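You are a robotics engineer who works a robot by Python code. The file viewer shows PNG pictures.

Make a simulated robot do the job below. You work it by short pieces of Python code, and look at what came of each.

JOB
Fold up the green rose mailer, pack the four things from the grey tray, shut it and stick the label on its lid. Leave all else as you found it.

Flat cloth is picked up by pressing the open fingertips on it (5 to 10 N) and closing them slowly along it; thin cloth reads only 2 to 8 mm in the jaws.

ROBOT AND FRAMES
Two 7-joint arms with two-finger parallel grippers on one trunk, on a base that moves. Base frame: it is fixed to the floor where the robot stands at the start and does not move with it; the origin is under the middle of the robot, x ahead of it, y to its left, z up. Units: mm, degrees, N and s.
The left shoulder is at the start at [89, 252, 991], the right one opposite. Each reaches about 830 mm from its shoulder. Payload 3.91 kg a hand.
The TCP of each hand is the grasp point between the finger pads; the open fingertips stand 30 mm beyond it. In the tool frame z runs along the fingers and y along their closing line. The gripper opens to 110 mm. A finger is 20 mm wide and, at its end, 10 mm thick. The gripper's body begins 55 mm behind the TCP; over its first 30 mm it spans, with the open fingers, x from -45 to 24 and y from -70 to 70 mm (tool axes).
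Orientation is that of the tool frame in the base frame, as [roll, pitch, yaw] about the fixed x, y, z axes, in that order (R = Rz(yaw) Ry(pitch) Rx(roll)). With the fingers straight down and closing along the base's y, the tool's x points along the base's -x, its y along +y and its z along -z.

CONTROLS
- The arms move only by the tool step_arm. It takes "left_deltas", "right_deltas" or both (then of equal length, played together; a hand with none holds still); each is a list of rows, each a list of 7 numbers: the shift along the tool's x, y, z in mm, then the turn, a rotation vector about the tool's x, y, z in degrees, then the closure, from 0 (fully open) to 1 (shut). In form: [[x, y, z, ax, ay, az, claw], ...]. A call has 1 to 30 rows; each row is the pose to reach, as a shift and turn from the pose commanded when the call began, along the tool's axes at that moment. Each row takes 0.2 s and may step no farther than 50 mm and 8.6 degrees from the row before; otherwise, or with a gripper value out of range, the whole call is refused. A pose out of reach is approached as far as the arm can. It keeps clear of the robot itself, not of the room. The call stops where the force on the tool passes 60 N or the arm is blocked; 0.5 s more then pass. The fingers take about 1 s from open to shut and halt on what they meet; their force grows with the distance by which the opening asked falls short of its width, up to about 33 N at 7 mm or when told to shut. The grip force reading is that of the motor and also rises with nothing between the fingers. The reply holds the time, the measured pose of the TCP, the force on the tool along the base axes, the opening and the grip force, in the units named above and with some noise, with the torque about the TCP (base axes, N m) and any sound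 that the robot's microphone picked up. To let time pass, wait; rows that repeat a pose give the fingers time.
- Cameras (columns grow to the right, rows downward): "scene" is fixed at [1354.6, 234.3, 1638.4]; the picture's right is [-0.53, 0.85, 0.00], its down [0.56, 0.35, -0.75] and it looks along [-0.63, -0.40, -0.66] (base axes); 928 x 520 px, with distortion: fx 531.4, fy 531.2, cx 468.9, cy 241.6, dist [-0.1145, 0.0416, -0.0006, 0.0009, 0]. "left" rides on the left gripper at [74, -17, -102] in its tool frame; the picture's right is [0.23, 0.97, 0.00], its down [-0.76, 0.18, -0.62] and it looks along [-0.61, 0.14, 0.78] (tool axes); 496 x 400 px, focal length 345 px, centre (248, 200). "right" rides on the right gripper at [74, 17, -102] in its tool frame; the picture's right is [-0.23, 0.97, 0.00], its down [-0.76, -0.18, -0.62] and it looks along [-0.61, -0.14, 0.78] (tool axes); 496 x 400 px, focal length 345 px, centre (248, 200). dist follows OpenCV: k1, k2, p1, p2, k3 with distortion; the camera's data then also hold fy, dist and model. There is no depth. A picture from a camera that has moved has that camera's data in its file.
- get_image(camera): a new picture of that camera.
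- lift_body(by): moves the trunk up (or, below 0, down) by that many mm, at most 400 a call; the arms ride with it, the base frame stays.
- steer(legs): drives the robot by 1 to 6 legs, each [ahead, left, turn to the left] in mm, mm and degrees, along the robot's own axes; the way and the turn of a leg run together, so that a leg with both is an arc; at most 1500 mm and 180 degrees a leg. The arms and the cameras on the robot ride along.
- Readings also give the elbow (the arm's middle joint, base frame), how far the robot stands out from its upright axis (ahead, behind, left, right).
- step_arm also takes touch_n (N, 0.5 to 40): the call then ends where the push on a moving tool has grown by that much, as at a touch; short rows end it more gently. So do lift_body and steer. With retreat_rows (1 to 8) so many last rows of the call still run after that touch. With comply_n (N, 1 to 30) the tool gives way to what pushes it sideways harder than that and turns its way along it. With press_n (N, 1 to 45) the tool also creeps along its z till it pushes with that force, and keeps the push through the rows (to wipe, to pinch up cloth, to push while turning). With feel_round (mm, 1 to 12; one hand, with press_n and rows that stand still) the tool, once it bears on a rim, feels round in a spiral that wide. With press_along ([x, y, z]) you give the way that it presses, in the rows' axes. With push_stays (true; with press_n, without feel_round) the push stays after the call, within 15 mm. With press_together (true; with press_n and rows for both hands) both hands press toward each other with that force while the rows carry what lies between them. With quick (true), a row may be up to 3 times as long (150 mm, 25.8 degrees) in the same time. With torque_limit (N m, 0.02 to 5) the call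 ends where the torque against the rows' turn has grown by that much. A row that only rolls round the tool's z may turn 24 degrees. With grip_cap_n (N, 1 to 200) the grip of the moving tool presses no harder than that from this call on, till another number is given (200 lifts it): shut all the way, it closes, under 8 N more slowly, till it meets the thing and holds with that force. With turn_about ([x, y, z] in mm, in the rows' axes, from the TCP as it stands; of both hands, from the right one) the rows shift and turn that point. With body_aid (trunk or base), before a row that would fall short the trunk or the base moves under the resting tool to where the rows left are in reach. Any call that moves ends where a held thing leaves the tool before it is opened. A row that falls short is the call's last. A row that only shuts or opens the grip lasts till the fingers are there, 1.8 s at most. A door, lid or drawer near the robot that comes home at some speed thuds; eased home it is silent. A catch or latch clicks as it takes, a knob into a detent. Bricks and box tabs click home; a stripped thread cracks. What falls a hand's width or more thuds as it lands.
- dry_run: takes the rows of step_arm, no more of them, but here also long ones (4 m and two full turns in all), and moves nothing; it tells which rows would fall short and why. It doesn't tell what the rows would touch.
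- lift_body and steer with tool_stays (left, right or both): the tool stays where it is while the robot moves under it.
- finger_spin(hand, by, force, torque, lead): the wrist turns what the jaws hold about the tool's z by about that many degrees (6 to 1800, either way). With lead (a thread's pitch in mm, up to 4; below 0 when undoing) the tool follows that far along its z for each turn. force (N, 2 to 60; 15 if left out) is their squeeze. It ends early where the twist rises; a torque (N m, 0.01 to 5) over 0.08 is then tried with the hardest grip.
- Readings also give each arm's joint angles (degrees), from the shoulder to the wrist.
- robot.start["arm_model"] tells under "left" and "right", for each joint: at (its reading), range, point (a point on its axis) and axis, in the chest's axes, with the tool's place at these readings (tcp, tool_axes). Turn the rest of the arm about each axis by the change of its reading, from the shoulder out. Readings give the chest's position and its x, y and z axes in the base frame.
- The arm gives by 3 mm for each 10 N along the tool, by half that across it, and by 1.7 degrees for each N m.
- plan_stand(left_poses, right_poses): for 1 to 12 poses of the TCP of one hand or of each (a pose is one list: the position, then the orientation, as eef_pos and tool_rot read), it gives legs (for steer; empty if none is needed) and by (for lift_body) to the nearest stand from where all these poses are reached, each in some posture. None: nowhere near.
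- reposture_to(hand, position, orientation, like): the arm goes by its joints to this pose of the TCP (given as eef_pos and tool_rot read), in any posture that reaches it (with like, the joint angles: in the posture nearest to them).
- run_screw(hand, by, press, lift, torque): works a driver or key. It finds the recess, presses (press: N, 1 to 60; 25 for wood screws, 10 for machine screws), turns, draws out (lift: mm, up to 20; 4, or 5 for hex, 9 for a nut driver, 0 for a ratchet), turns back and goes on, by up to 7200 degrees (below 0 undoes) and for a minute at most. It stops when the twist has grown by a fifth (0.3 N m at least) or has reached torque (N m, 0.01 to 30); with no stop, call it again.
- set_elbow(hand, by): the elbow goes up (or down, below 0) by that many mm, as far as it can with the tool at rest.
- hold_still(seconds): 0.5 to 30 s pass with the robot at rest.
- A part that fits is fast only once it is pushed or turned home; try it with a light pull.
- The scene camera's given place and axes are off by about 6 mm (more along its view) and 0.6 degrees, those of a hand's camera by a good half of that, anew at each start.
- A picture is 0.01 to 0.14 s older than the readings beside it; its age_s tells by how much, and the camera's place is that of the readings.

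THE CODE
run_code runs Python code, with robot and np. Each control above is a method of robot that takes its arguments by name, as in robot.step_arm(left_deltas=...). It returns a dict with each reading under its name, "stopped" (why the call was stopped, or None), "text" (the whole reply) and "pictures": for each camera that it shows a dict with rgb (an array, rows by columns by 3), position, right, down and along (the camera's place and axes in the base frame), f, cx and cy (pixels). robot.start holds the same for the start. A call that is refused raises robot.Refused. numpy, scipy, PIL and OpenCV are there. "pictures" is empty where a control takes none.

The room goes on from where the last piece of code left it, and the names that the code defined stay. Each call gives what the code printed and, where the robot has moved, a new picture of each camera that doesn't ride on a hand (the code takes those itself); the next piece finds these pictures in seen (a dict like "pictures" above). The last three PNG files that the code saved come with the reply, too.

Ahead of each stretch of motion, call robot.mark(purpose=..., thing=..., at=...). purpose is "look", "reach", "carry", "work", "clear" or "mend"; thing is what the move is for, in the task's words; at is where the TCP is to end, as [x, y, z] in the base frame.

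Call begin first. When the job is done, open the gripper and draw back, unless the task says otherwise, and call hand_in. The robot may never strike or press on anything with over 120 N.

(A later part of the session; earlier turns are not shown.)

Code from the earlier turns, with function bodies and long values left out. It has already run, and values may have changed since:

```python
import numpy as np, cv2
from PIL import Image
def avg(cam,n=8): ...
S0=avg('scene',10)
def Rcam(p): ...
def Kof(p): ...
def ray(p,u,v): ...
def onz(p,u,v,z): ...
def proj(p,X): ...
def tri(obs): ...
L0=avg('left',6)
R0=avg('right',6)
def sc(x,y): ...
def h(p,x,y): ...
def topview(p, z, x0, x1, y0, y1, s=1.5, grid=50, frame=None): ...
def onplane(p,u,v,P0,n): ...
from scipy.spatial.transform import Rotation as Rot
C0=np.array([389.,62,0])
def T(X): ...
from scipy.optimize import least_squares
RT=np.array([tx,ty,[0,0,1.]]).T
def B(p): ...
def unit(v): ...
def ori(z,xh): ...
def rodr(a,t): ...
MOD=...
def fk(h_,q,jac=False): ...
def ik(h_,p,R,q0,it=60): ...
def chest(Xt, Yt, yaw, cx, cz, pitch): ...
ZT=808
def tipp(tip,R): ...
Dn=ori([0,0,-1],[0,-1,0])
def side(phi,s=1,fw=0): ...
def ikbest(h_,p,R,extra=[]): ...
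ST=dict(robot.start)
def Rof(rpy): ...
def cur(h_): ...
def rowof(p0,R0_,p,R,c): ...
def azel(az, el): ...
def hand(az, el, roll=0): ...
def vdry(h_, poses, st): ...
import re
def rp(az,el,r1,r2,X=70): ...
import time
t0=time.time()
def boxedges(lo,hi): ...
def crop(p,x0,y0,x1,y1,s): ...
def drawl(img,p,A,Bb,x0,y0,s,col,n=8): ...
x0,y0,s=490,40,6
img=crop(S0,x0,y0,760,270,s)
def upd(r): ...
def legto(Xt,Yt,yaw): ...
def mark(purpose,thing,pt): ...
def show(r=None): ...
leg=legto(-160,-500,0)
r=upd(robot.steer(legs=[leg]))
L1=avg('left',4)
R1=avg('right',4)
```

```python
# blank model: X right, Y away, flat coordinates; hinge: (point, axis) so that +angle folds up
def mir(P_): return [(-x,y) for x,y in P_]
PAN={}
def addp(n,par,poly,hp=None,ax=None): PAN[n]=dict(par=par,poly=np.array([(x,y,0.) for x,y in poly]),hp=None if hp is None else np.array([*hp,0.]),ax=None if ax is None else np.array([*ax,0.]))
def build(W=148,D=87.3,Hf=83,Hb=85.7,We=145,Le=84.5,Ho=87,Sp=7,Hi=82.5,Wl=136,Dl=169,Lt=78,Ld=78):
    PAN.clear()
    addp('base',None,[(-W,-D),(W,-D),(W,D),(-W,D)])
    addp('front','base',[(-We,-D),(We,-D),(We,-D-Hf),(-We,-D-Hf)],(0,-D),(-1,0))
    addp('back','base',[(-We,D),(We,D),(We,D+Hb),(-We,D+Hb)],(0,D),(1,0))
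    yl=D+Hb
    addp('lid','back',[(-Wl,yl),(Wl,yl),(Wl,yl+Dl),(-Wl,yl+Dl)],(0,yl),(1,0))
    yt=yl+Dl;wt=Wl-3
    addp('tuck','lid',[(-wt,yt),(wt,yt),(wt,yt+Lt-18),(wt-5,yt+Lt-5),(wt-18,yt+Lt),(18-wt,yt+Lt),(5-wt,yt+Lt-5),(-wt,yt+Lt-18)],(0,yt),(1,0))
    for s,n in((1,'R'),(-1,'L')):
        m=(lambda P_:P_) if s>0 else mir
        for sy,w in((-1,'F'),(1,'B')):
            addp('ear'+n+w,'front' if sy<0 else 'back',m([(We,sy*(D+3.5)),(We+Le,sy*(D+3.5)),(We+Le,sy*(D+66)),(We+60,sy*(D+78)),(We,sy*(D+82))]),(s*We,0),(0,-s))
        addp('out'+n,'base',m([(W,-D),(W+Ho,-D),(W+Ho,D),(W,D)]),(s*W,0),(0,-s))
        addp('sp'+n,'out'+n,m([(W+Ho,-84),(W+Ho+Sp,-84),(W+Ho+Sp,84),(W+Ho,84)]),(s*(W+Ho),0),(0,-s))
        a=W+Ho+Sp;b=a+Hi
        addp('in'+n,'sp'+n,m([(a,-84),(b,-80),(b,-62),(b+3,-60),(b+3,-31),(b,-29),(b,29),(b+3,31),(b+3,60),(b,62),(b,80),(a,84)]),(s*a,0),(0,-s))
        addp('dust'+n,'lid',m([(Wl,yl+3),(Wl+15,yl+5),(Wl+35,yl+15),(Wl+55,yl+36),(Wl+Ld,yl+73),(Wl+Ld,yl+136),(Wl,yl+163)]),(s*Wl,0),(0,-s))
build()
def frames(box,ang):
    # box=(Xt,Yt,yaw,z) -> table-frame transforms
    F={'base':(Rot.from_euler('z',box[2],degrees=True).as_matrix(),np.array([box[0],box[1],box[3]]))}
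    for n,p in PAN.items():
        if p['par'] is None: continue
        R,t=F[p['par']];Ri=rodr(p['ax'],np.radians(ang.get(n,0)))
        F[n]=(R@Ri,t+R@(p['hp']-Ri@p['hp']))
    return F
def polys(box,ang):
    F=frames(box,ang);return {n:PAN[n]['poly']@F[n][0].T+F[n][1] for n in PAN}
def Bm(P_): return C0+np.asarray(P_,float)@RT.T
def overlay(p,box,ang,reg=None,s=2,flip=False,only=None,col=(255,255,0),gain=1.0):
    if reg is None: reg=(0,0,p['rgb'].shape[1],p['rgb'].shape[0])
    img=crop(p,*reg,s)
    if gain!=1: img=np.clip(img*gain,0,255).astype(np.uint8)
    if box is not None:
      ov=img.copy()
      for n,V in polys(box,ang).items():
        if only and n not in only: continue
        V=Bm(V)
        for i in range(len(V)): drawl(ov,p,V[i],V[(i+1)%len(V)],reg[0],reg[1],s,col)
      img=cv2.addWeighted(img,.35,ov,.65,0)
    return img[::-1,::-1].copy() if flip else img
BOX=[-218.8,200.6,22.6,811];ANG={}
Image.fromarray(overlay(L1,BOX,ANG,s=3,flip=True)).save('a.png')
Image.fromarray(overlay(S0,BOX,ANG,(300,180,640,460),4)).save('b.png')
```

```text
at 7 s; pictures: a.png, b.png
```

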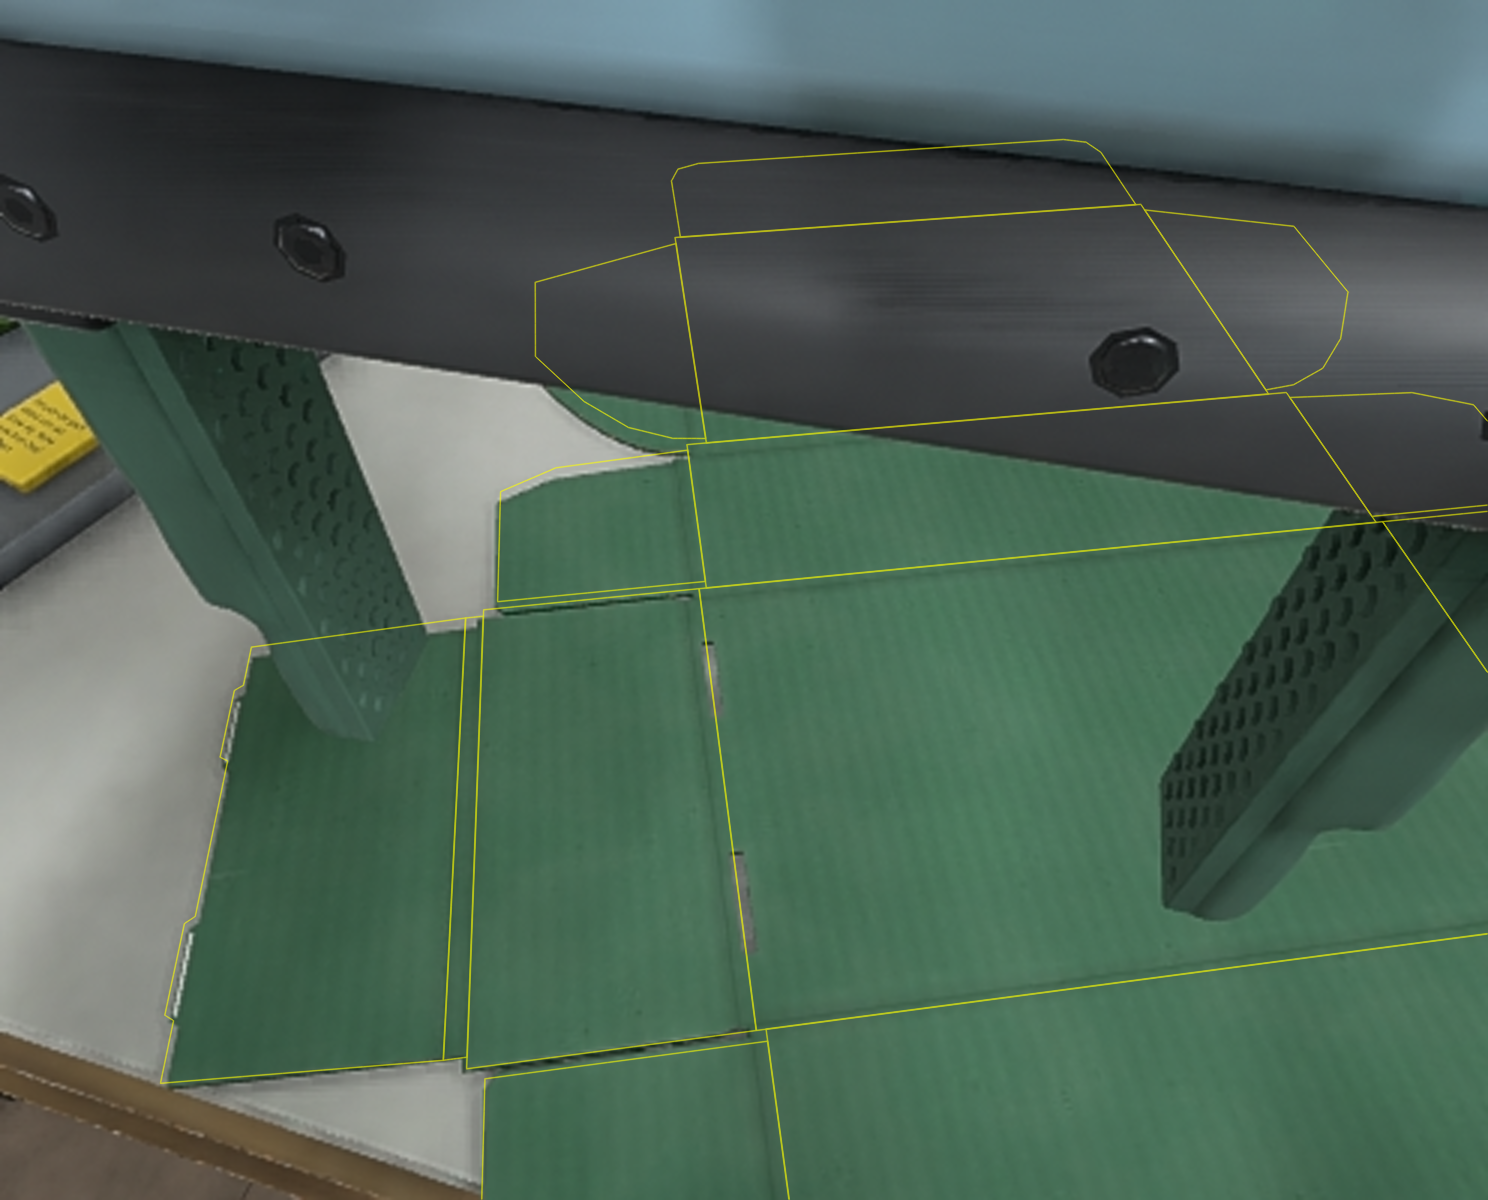

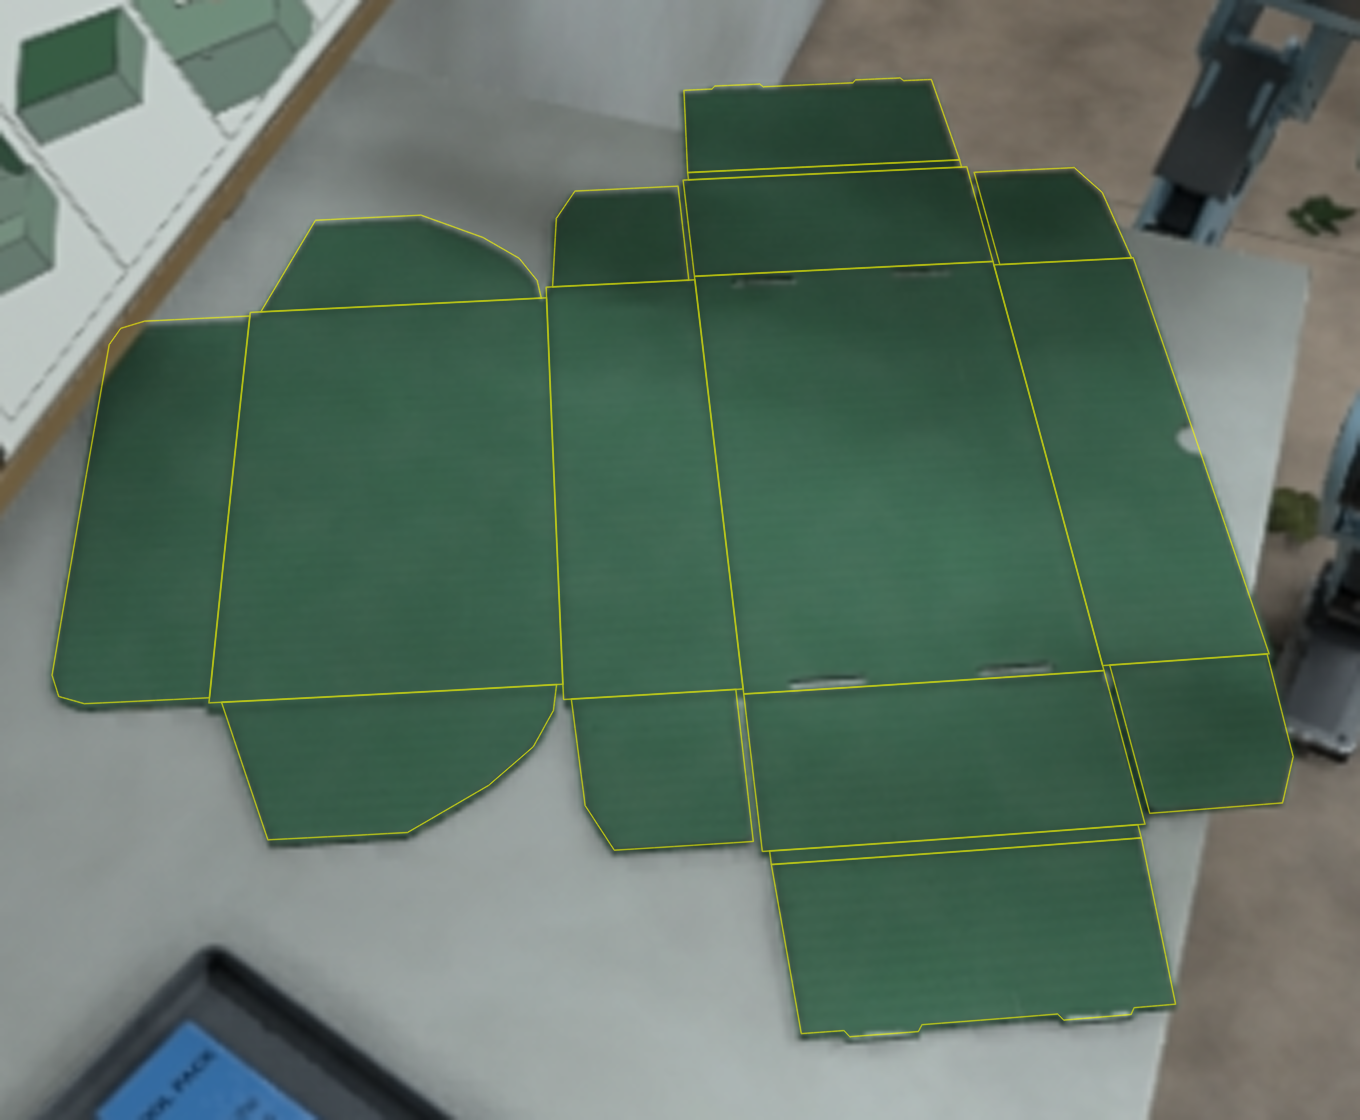

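```python
from scipy.spatial.transform import Slerp
from scipy.ndimage import gaussian_filter1d
CL={'left':0.,'right':0.}
def W(tip,R,c=None,v=35,av=7.5,tcp=False):
    # tip in table frame with z over the table
    p=np.array(tip,float)+[0,0,ZT]-(0 if tcp else 30*R[:,2]);return dict(p=p,R=R,c=c,v=v,av=av)
def timing(h_,wps):
    p,R=cur(h_);c=CL[h_];ts=[0];ps=[p];Rs=[R];cs=[c]
    for w in wps:
        c2=c if w['c'] is None else w['c']
        dt=max(np.linalg.norm(w['p']-p)/w['v'],np.degrees(Rot.from_matrix(R.T@w['R']).magnitude())/w['av'],abs(c2-c)*4.5,w.get('t',0),1e-3)
        p,R,c=w['p'],w['R'],c2;ts.append(ts[-1]+dt);ps.append(p);Rs.append(R);cs.append(c)
    return np.array(ts),np.array(ps),Rs,np.array(cs)
def sample(tm,n,sm):
    ts,ps,Rs,cs=tm;K=10;t=np.linspace(0,ts[-1],n*K+1)
    P_=np.stack([np.interp(t,ts,ps[:,i]) for i in range(3)],1);C=np.interp(t,ts,cs)
    Qq=Slerp(ts,Rot.from_matrix(np.array(Rs)))(t).as_quat()
    for i in range(1,len(Qq)):
        if Qq[i]@Qq[i-1]<0: Qq[i]*=-1
    if sm>0:
        def g(A):
            m=len(A)-1;E=np.vstack([2*A[0]-A[:0:-1],A,2*A[-1]-A[-2::-1]]);return gaussian_filter1d(E,sm*K,axis=0,mode='nearest')[m:2*m+1]
        P_=g(P_);Qq=g(Qq)
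    return [(P_[i],Rot.from_quat(Qq[i]).as_matrix(),float(np.clip(C[i],0,1))) for i in range(K,n*K+1,K)]
def mkposes(paths,sm=0.6,hold=0):
    tm={h_:timing(h_,w) for h_,w in paths.items()}
    n=max(1,int(np.ceil(max(t[0][-1] for t in tm.values())-.05)))
    out={h_:sample(tm[h_],n,sm) for h_ in tm}
    for h_ in out: out[h_]+= [out[h_][-1]]*hold
    return out
def torows(h_,poses):
    p0,R0_=cur(h_);return [[float(v) for v in rowof(p0,R0_,p,R,c)] for p,R,c in poses]
def dry(sm=0.6,**paths):
    po=mkposes(paths,sm);n=len(next(iter(po.values())));idx=np.unique(np.linspace(0,n-1,min(n,30)).round().astype(int))
    r=robot.dry_run(**{h_+'_deltas':torows(h_,[po[h_][i] for i in idx]) for h_ in po});print('dry',n,r['text']);return 'every row is in reach' in r['text']
LOG=[]
def go(left=None,right=None,sm=0.6,hold=0,quiet=False,**kw):
    paths={h_:w for h_,w in(('left',left),('right',right)) if w}
    po=mkposes(paths,sm,hold);n=len(next(iter(po.values())));k=int(np.ceil(n/30));cuts=np.linspace(0,n,k+1).round().astype(int)
    for a,b in zip(cuts[:-1],cuts[1:]):
        r=upd(robot.step_arm(**{h_+'_deltas':torows(h_,po[h_][a:b]) for h_ in po},**kw))
        for h_ in po: CL[h_]=po[h_][b-1][2]
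        LOG.append(r['text'])
        if r['stopped']: break
    if not quiet: show(r)
    return r
def Rz(a): return Rot.from_euler('z',a,degrees=True).as_matrix()
def bx(X,Y,Z,box=None):
    box=BOX if box is None else box
    return Rz(box[2])@np.array([X,Y,0.])+[box[0],box[1],Z]
def snap(c,n=3): return avg(c,n)
HOLD=(-60,-12)
RL=Rz(BOX[2])@Dn
Lp=[W(bx(*HOLD,70),RL),W(bx(*HOLD,16),RL,v=25)]
FR=hand(30,40,-90)
Rp=[W((-105,-90,10),FR,1.0,v=25)]
dry(left=Lp,right=Rp)
dry(right=Rp+[W((-110,-50,-38),FR),W((-110,-30,-20),FR),W((-110,30,65),FR),W((-110,60,55),FR)])
dry(left=Lp+[W((-220,106,3),Dn),W((-220,43,3),Dn)])
```

```text
dry 11 right hand would fall short: row 7, 8, 9, 10, 11 (row 7: joint 4 at its end (1 is at the shoulder); short by 16.0 mm and 7.0 degrees; the last pose is in reach with the trunk moved by 100.0 mm; with body_aid the robot looks for a place from which the rows are in reach)
dry 17 right hand would fall short: row 6, 7, 8, 9, 10, 11, 12, 13 (row 6: joint 4 at its end (1 is at the shoulder); short by 5.0 mm and 2.0 degrees; another posture of the arm reaches the last pose; with body_aid the robot looks for a place from which the rows are in reach)
dry 13 every row is in reach
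at 7 s; pictures: scene
```

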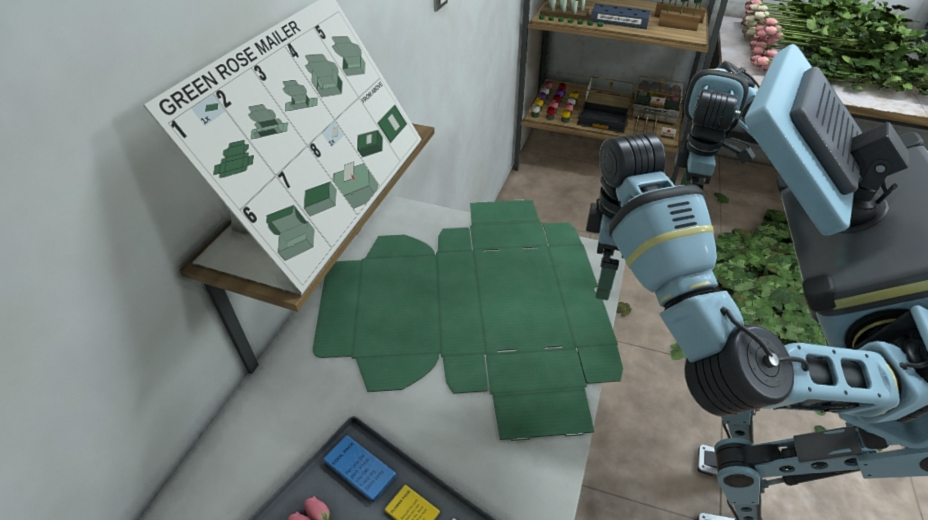

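```python
for az,el,X in [(10,50,-115),(0,50,-105),(15,45,-125),(5,55,-100)]:
    FR=hand(az,el,180)
    print(az,el,X,end=' ')
    dry(right=[W((X,-85,10),FR,1.0,v=25),W((X,-60,-38),FR),W((X,-35,-25),FR),W((X,30,65),FR),W((X,60,55),FR)])
```

```text
10 50 -115 dry 15 every row is in reach
0 50 -105 dry 14 every row is in reach
15 45 -125 dry 15 every row is in reach
5 55 -100 dry 14 every row is in reach
at 7 s; pictures: scene
```

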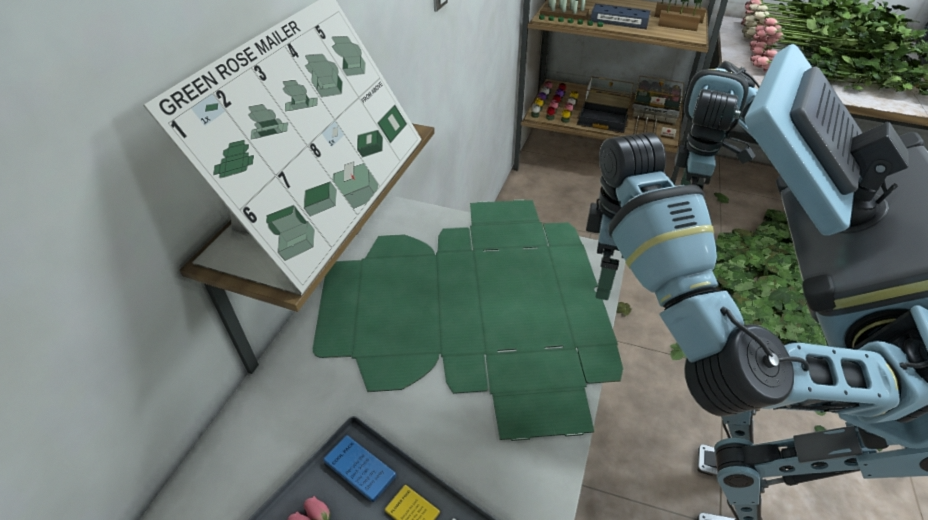

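```python
FR=hand(5,48,180)
Rp=[W((-106,-85,10),FR,1.0,v=25)]
Lp=[W(bx(*HOLD,70),RL),W(bx(*HOLD,14),RL,v=25)]
mark('reach','green rose mailer',bx(*HOLD,ZT+33))
r=go(left=Lp,right=Rp)
r=go(left=[W(bx(*HOLD,-10),RL,v=4)],touch_n=4)
L2=snap('left')
Image.fromarray(overlay(L2,BOX,ANG,s=2,flip=True)).save('a.png')
```

```text
left tcp [-267.8  167.4  852.8] tip [-267.8  167.5   14.8] z [-0.  0. -1.] F [-0.5  0.7 -0.5] w 110.1 g 0.1 q [ 134   12  -94   54  -83   92 -118]
right tcp [-106.2 -108.1  840.1] tip [-107.9  -88.1    9.8] z [-0.06  0.67 -0.74] F [-0.4 -0.4 -0.7] w 0.1 g 23.5 q [ 140   14 -101  142 -122   99  -54]
t 9.2 ["left joints allow a turn about the tool's z of: [50.0, -290.0]", "right joints allow a turn about the tool's z of: [240.0, -120.0]"]
STOPPED: stopped in row 7 (left hand): the force on the tool changed by as much as was asked; the commanded pose now lies on the row's line, as far along as the tool got
left tcp [-269.5  164.7  833.7] tip [-269.4  164.5   -4.3] z [ 0.   -0.01 -1.  ] F [ 0.4  0.1 -0.1] w 110.1 g 0.1 q [ 132   13  -95   56  -83   90 -117]
right tcp [-106.  -108.2  840. ] tip [-107.8  -88.2    9.6] z [-0.06  0.66 -0.75] F [ 0.3 -0.3 -0.2] w 0.1 g 23.1 q [ 140   14 -101  142 -122   99  -54]
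t 11.2 ["left joints allow a turn about the tool's z of: [50.0, -290.0]", "stopped in row 7 (left hand): the force on the tool changed by as much as was asked; the commanded pose now lies on the row's line, as far along as the tool got"]
at 11 s; pictures: scene, a.png
```

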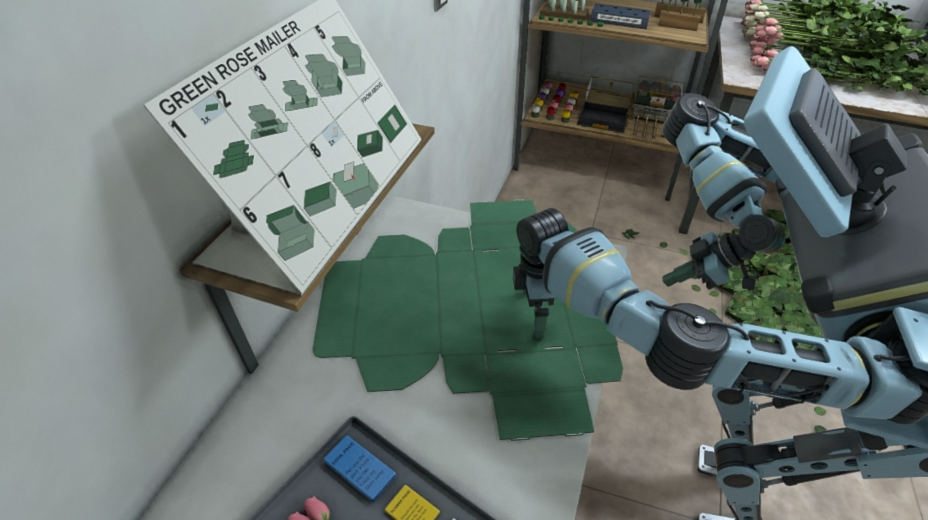

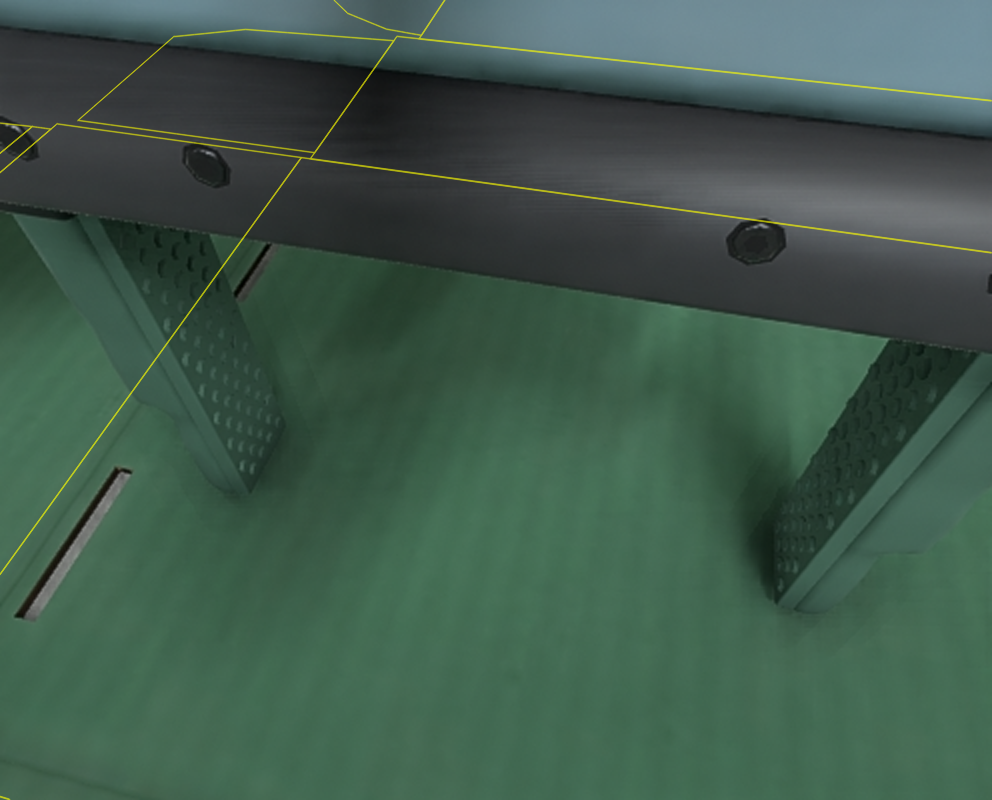

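```python
S2=avg('scene',6);L2=avg('left',6);R2=avg('right',6)
def toolpts(p,h_,pts):
    p0=np.array(ST[h_+'_eef_pos']);R_=Rof(ST[h_+'_tool_rot']);return proj(p,p0+np.array(pts,float)@R_.T)
for q in [(10,55,30),(-10,55,30),(10,-55,30),(-10,-55,30)]:
    uv=toolpts(L2,'left',[q])[0];print(q,uv.round(1),'flipped2x',(992-(uv[0]+.5)*2).round(),(800-(uv[1]+.5)*2).round())
d=np.abs(S2['rgb'].astype(int)-S0['rgb']).sum(2)
Image.fromarray(cv2.resize(np.clip(d*3,0,255).astype(np.uint8)[180:460,300:640],None,fx=4,fy=4,interpolation=cv2.INTER_NEAREST)).save('a.png')
x0,y0,s=490,220,5
img=crop(S2,x0,y0,760,370,s)
for h_ in('left','right'):
    p0=np.array(ST[h_+'_eef_pos']);R_=Rof(ST[h_+'_tool_rot']);w=ST[h_+'_width']/2
    for lo,hi in [((-10,w,-55),(10,w+10,30)),((-10,-w-10,-55),(10,-w,30))]:
        for a,b in boxedges(lo,hi): drawl(img,S2,p0+R_@a,p0+R_@b,x0,y0,s,(255,255,0))
Image.fromarray(np.vstack([crop(S2,x0,y0,760,370,s),img])).save('b.png')
Image.fromarray(overlay(R2,BOX,ANG,s=2,flip=True)).save('c.png')
```

```text
(10, 55, 30) [373.9 155.3] flipped2x 243.0 488.0
(-10, 55, 30) [354.7 191. ] flipped2x 282.0 417.0
(10, -55, 30) [114.1  99.6] flipped2x 763.0 600.0
(-10, -55, 30) [114.4 143.7] flipped2x 762.0 512.0
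at 11 s; pictures: a.png, b.png, c.png
```

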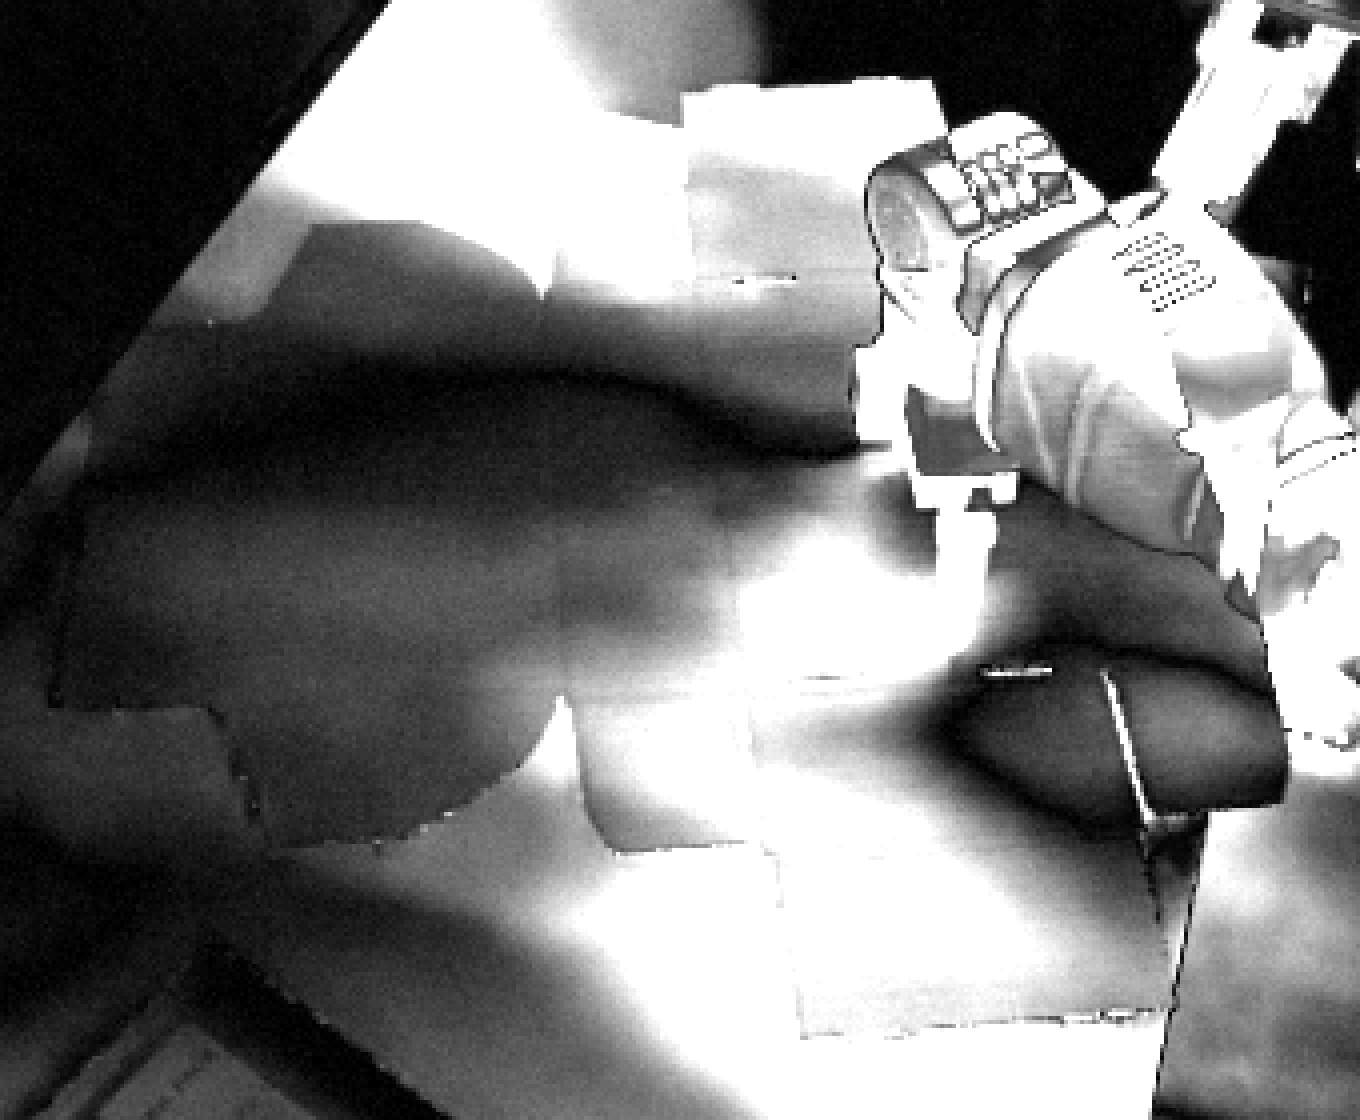

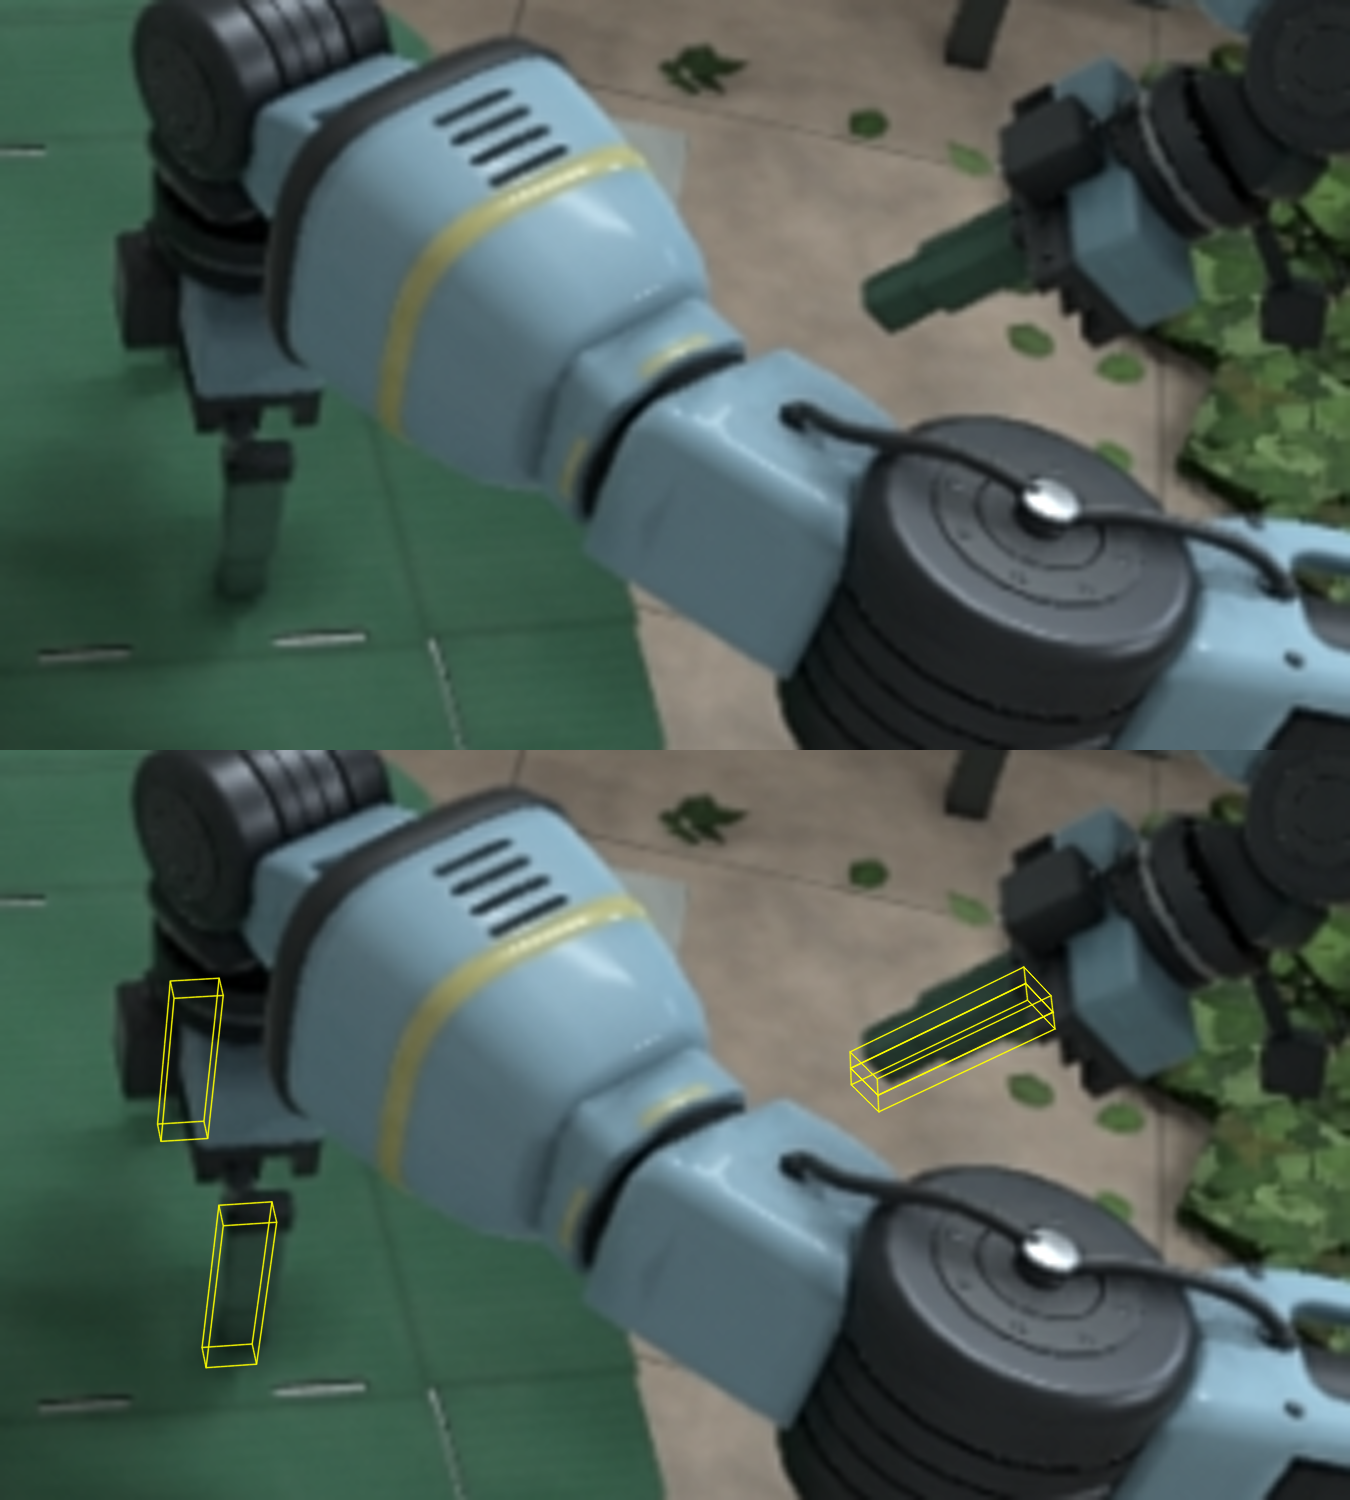

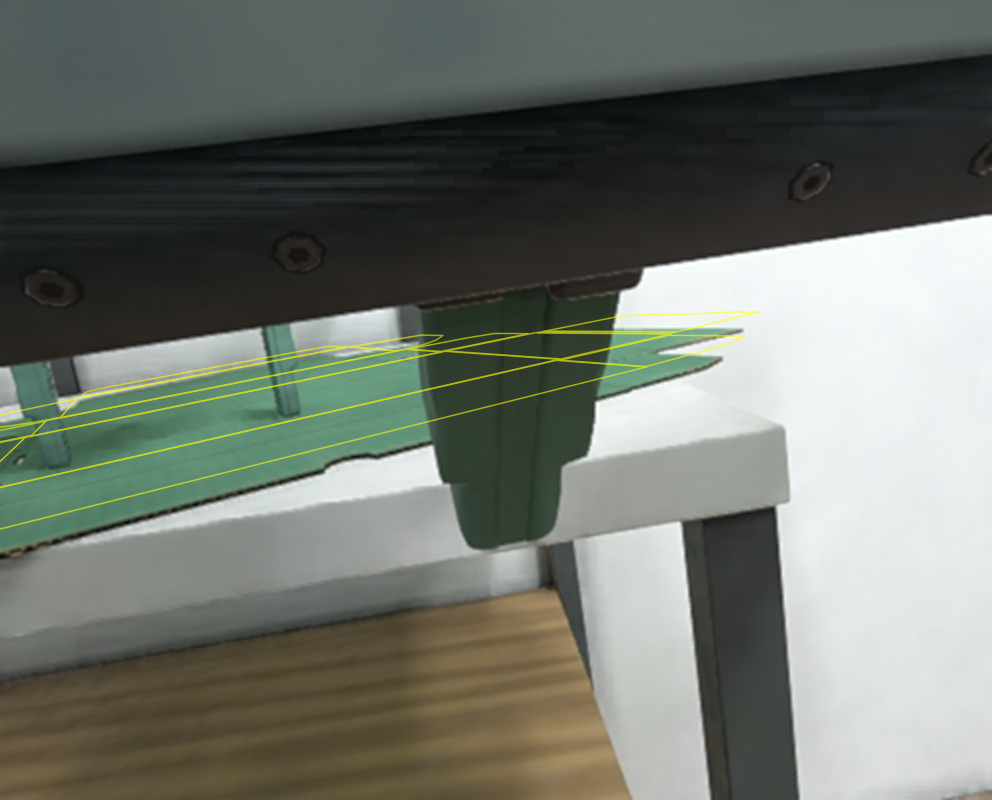

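```python
CAL={'scene':np.zeros(6),'left':np.zeros(6),'right':np.zeros(6)}
def cal(p,c,d=None):
    d=CAL[c] if d is None else d
    Rc=Rcam(p);q=dict(p);q['position']=np.array(p['position'])+Rc.T@d[:3]
    Rn=Rot.from_rotvec(np.radians(d[3:])).as_matrix()@Rc;q['right'],q['down'],q['along']=Rn;return q
def px(x,y,s,x0=0,y0=0,flip=False):
    u,v=x0+(x+.5)/s-.5,y0+(y+.5)/s-.5
    return (495-u,399-v) if flip else (u,v)
names=['W','D','Hf','Hb','We','Le','Ho','SH','Wl','Dl','sx','sy','cx','cy','yaw','zb','tcx','tcy']
x0_=np.array([148,87.3,83,85.7,145,84.5,87,89.5,136,169,142.5,46,-218.8,200.6,22.6,802.8,0,0])
def feat(n,v):
    W_,D,Hf,Hb,We,Le,Ho,SH,Wl,Dl,sx,sy,cx,cy,yaw,zb,tcx,tcy=v
    if n=='tc': return B([tcx,tcy,zb-2.5])
    s=1 if 'R' in n[-2:] else -1; t=-1 if n[-1]=='F' else 1;k=n.rstrip('LRFB')
    X,Y=dict(slot=(sx,t*sy),base=(W_,t*D),out=(W_+Ho,t*D),inner=(W_+Ho+SH,t*80.5),front=(We,-D-Hf),back=(We-2,D+Hb),lid=(Wl,D+Hb+Dl),ear=(We+Le,t*(D+3.5)),chamf=(We+Le,t*(D+66)))[k]
    return B(Rz(yaw)@np.array([s*X,Y,0])+[cx,cy,zb])
OB=[]
for n,(x,y) in dict(baseRB=(868,345),baseRF=(1240,327),baseLB=(928,868),baseLF=(1381,836),frontR=(1415,325),frontL=(1589,822),backR=(684,360),backL=(703,872),lidR=(307,397),lidL=(265,886),innerRB=(851,116),innerRF=(1163,101),innerLB=(1000,1296),innerLF=(1468,1257),outLB=(952,1067),outLF=(1432,1028),slotRF=(1152,341),slotRB=(955,351),slotLF=(1268,836),slotLB=(1035,853),chamfLF=(1603,1003),tc=(1633,340)).items(): OB.append(('scene',S0,n,px(x,y,5,300,180)))
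for n,(x,y) in dict(slotLF=(213,360),baseLF=(277,343),frontL=(401,291),chamfLF=(436,407),outLF=(352,442)).items(): OB.append(('left',L0,n,px(x,y,2)))
for n,(x,y) in dict(slotRF=(665,354),slotRB=(533,461),innerRF=(393,8),innerRB=(188,315),baseRF=(731,287),baseRB=(477,497),frontR=(904,145),earRF=(611,163),outRF=(588,160),outRB=(345,419),chamfRF=(738,29)).items(): OB.append(('right',R0,n,px(x,y,2)))
for n,(x,y) in dict(slotLB=(427,407),slotLF=(446,541),baseLB=(415,360),baseLF=(447,617),outLB=(286,373),outLF=(278,642),innerLB=(150,395),innerLF=(102,652),earLB=(299,367),earLF=(291,646),chamfLB=(298,301)).items(): OB.append(('left',L1,n,px(x,y,1.8,flip=True)))
OB.append(('left',L2,'slotLF',px(80,534,2,flip=True)))
OB.append(('right',R2,'tc',px(783,428,2,flip=True)));OB.append(('right',R1,'tc',px(1246-893,437,1.8,flip=True)))
def tp(st,h_,q): return np.array(st[h_+'_eef_pos'])+Rof(st[h_+'_tool_rot'])@np.array(q,float)
FO=[('scene',S2,tp(ST,'right',(0,0,30)),px(878,305,5,490,220)),('scene',S2,tp(ST,'left',(0,62,30)),px(238,596,5,490,220)),
('scene',S0,tp(robot.start,'left',(0,-59,30)),px(915,1100,6,490,40)),('scene',S0,tp(robot.start,'right',(0,59,30)),px(430,822,6,490,40)),
('right',R2,tp(ST,'left',(0,-59,30)),px(288,414,2,flip=True)),('right',R2,tp(ST,'left',(0,59,30)),px(58,465,2,flip=True)),('right',R2,tp(ST,'right',(9,0,30)),px(513,545,2,flip=True)),
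('left',L2,tp(ST,'left',(0,55,30)),px(266,458,2,flip=True)),('left',L2,tp(ST,'left',(0,-55,30)),px(775,565,2,flip=True))]
def res(z):
    d={'scene':z[:6],'left':z[6:12],'right':z[12:18]};v=z[18:];r=[]
    for c,p,n,uv in OB: r+=list((proj(cal(p,c,d[c]),feat(n,v))[0]-uv)/(0.5 if c=='scene' else 1.2))
    for c,p,X,uv in FO: r+=list((proj(cal(p,c,d[c]),X)[0]-uv)/(1.0 if c=='scene' else 2.5))
    r+=list(z[:6]/[4,4,6,.4,.4,.4])+list(z[6:12]/[2,2,3,.25,.25,.25])+list(z[12:18]/[2,2,3,.25,.25,.25])+[(v[15]-802.8)/.7]
    return np.array(r)
so=least_squares(res,np.r_[np.zeros(18),x0_],loss='soft_l1')
z=so.x;print(z[:6].round(2),z[6:12].round(2),z[12:18].round(2));print(dict(zip(names,z[18:].round(1))))
rr=res(z)
for i,o in enumerate(OB+FO):
    if np.abs(rr[2*i:2*i+2]).max()>1.8: print(o[0],o[2] if isinstance(o[2],str) else 'finger%d'%i,rr[2*i:2*i+2].round(1))
```

```text
[-2.44  2.85 -0.78  0.37  0.11  0.07] [ 2.37  1.52 -1.24  0.05 -0.09 -0.11] [-0.45  1.02 -3.28 -0.01 -0.09  0.23]
{'W': np.float64(146.4), 'D': np.float64(87.7), 'Hf': np.float64(83.3), 'Hb': np.float64(84.8), 'We': np.float64(145.3), 'Le': np.float64(81.7), 'Ho': np.float64(87.3), 'SH': np.float64(89.1), 'Wl': np.float64(135.3), 'Dl': np.float64(169.3), 'sx': np.float64(141.6), 'sy': np.float64(45.6), 'cx': np.float64(-227.9), 'cy': np.float64(202.7), 'yaw': np.float64(22.9), 'zb': np.float64(802.7), 'tcx': np.float64(-0.4), 'tcy': np.float64(-0.2)}
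scene baseRB [-1.2  1.9]
scene backL [0.9 1.9]
scene tc [ 2.1 -1.8]
right tc [2.4 0.5]
scene finger53 [ 0.3 -2.2]
scene finger54 [ 1.8 -2. ]
right finger57 [-2.   0.4]
left finger59 [-2. -0.]
at 11 s; pictures: none, as the robot has not moved
```

```python
CAL={'scene':z[:6].copy(),'left':z[6:12].copy(),'right':z[12:18].copy()}
def snap(c,n=3): return cal(avg(c,n),c)
ZT=800
build(W=146.7,D=87.6,Hf=83.3,Hb=85,We=144,Le=83,Ho=87.2,Sp=7,Hi=82.2,Wl=135.3,Dl=169.3)
BOX=[-227.9,202.7,22.9,802.7]
p,R=cur('left');HB=Rz(-BOX[2])@(p+30*R[:,2]-[BOX[0],BOX[1],0]);print(HB)
NB=[-160,120,0,802.7]
tipz=HB[2]-ZT
mark('work','green rose mailer',bx(HB[0],HB[1],ZT+33,NB))
p0,R0_=cur('left')
# first take up the press, then slide
r=go(left=[dict(p=p0,R=R0_,c=None,v=10,av=5,t=3),W(bx(HB[0],HB[1],tipz,NB),Rz(-22.9)@R0_,v=10,av=3)],sm=0.5,hold=2,press_n=13,push_stays=True)
BOX=NB
S=snap('scene');Rr=snap('right')
Image.fromarray(overlay(S,BOX,ANG,(330,160,700,440),3.5)).save('a.png')
Image.fromarray(overlay(Rr,BOX,ANG,s=2,flip=True)).save('b.png')
```

```text
[-53.12084217 -18.98704139 803.70045692]
left tcp [-214.5  103.3  832.9] tip [-214.5  103.4    2.9] z [-0.  0. -1.] F [-3.1  2.2 13.4] w 110.1 g 0.1 q [ 132   15  -93   74  -84   90 -123]
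right tcp [-106.1 -108.6  840.2] tip [-107.9  -88.6   17.8] z [-0.06  0.66 -0.75] F [-0.9 -0.1 -0.1] w 0.1 g 23.4 q [ 140   14 -101  142 -122   99  -54]
t 14.3 ['left_mean force: [3.31, -1.62, 13.39]', 'left_still pressing with: 13', 'right_mean force: [0.13, -0.28, -0.04]', "left joints allow a turn about the tool's z of: [50.0, -300.0]"]
at 14 s; pictures: scene, a.png, b.png
```

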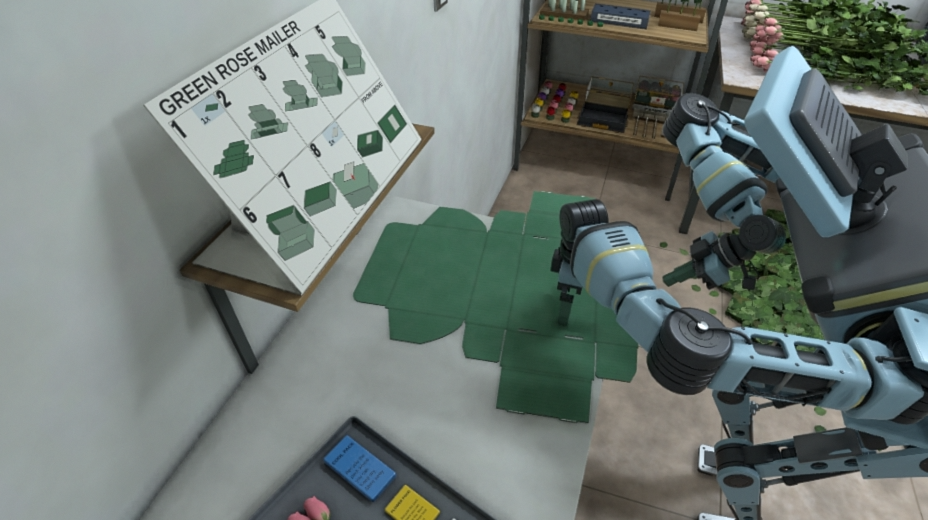

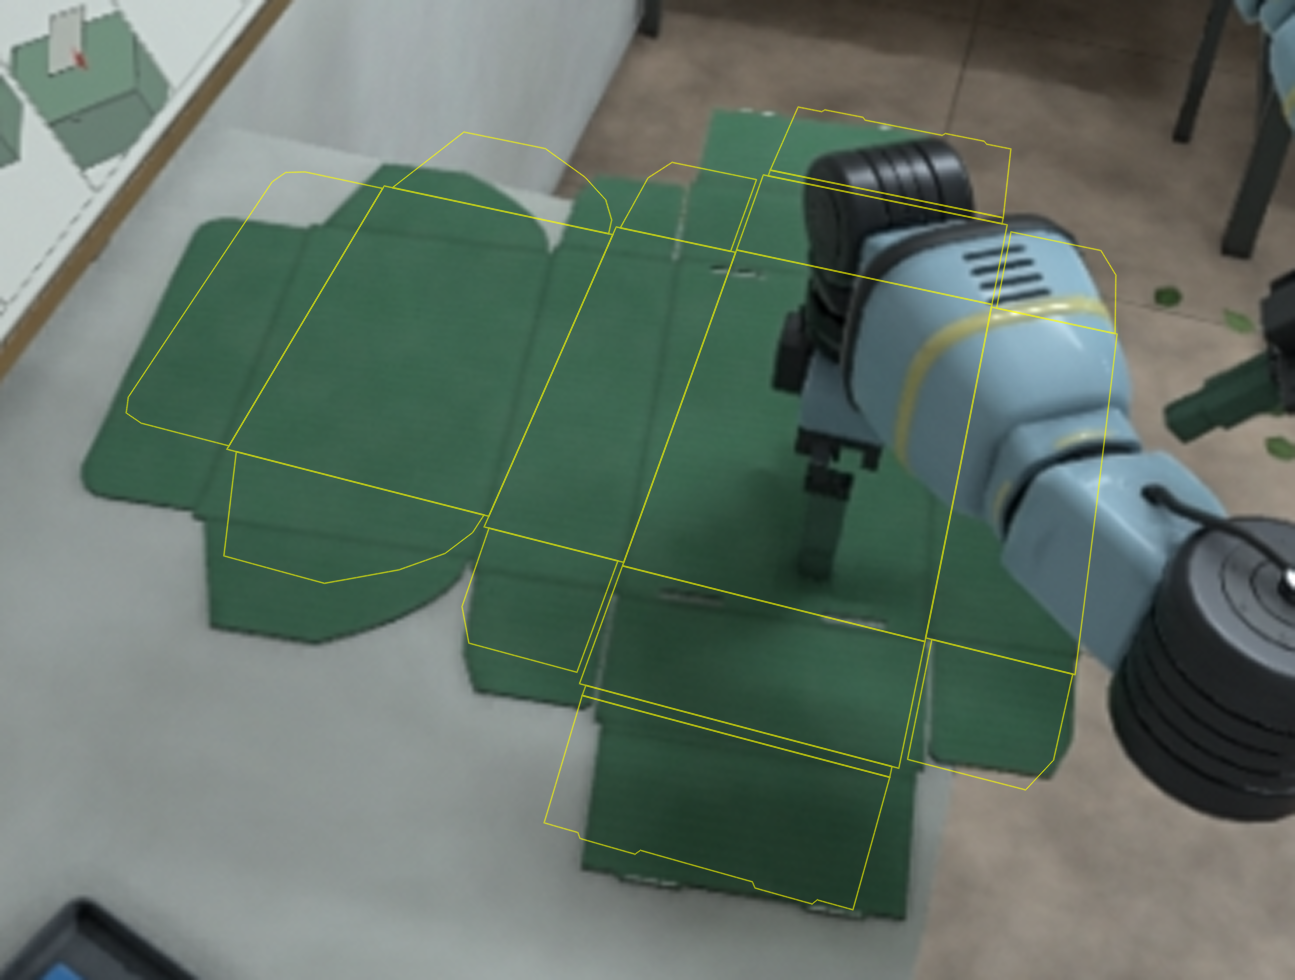

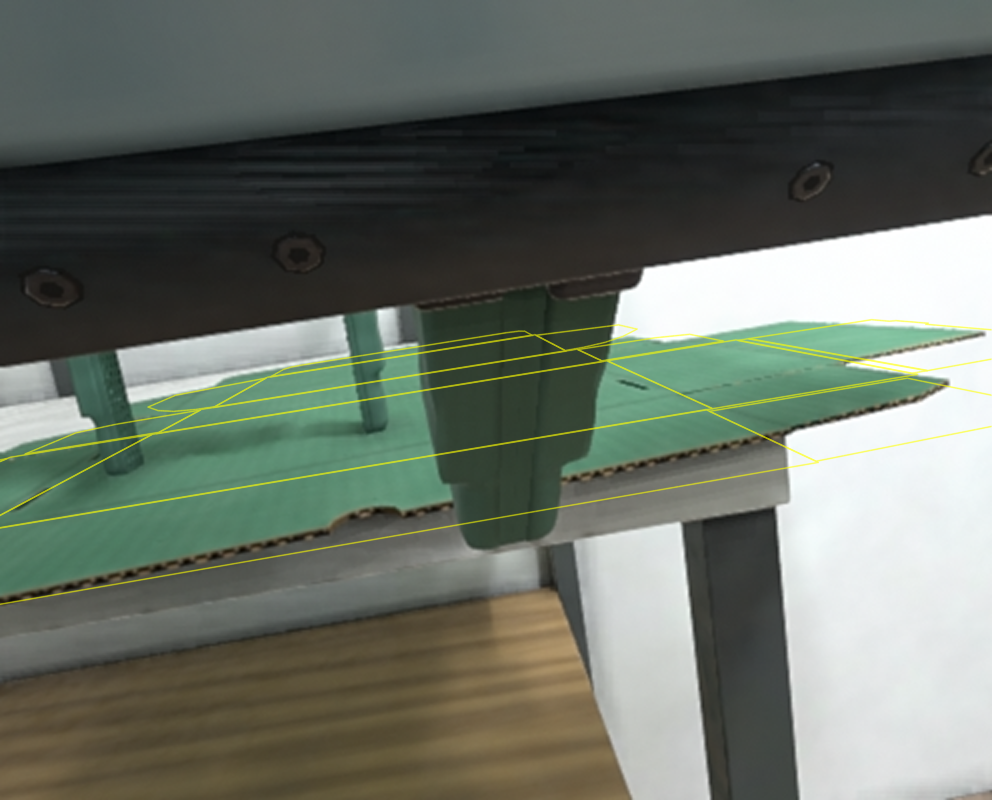

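```python
def fitpts(obs,box,ang,free,prior=None):
    # obs: (pic, panel, flat XY, (u,v))
    keysb={'x':0,'y':1,'yaw':2,'z':3}
    def un(z):
        b=list(box);a=dict(ang)
        for k,v in zip(free,z):
            if k in keysb: b[keysb[k]]=v
            else: a[k]=v
        return b,a
    def rs(z):
        b,a=un(z);F=frames(b,a)
        return np.concatenate([proj(p,B(F[n][0]@np.array([*xy,0.])+F[n][1]))[0]-uv for p,n,xy,uv in obs])
    z0=[box[keysb[k]] if k in keysb else ang.get(k,0) for k in free]
    so=least_squares(rs,z0,loss='soft_l1');b,a=un(so.x)
    print({k:round(float(v),1) for k,v in zip(free,so.x)},'res',np.abs(rs(so.x)).reshape(-1,2).max(1).round(1))
    return [float(v) for v in b],a
def V(n,i): return tuple(PAN[n]['poly'][i][:2])
f=lambda x,y:px(x,y,3.5,330,160)
BOX,_=fitpts([(S,'inL',V('inL',1),f(906,917)),(S,'inL',V('inL',10),f(582,867)),(S,'inR',V('inR',10),f(712,111)),(S,'dustL',V('dustL',5),f(211,626)),(S,'dustR',V('dustR',5),f(384,164)),(S,'earLF',V('earLF',2),f(1050,776)),(S,'base',(141.6,45.6),f(733,270))],BOX,ANG,['x','y','yaw'])
p,R=cur('left');HB=Rz(-BOX[2])@(p+30*R[:,2]-[BOX[0],BOX[1],0]);print(HB)
print(ST['left_ft_torque'],RT.T@np.array(ST['left_ft_torque']),ST['left_tool_rot'])
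Image.fromarray(overlay(Rr,BOX,ANG,s=2,flip=True)).save('b.png')
for X in (-144,0,55,144): print(X,bx(X,-171,0).round())
```

```text
{'x': -170.3, 'y': 137.6, 'yaw': 7.8} res [0.5 0.5 0.5 0.4 0.5 0.1 1.1]
[-48.47169474 -27.89269157 802.90004569]
[0.01, -0.15, 0.06] [0.02581023 0.14810075 0.06      ] [180.0, 0.1, 103.8]
-144 [-290.  -51.    0.]
0 [-147.  -32.    0.]
55 [-93. -24.   0.]
144 [ -4. -12.   0.]
at 14 s; pictures: b.png
```

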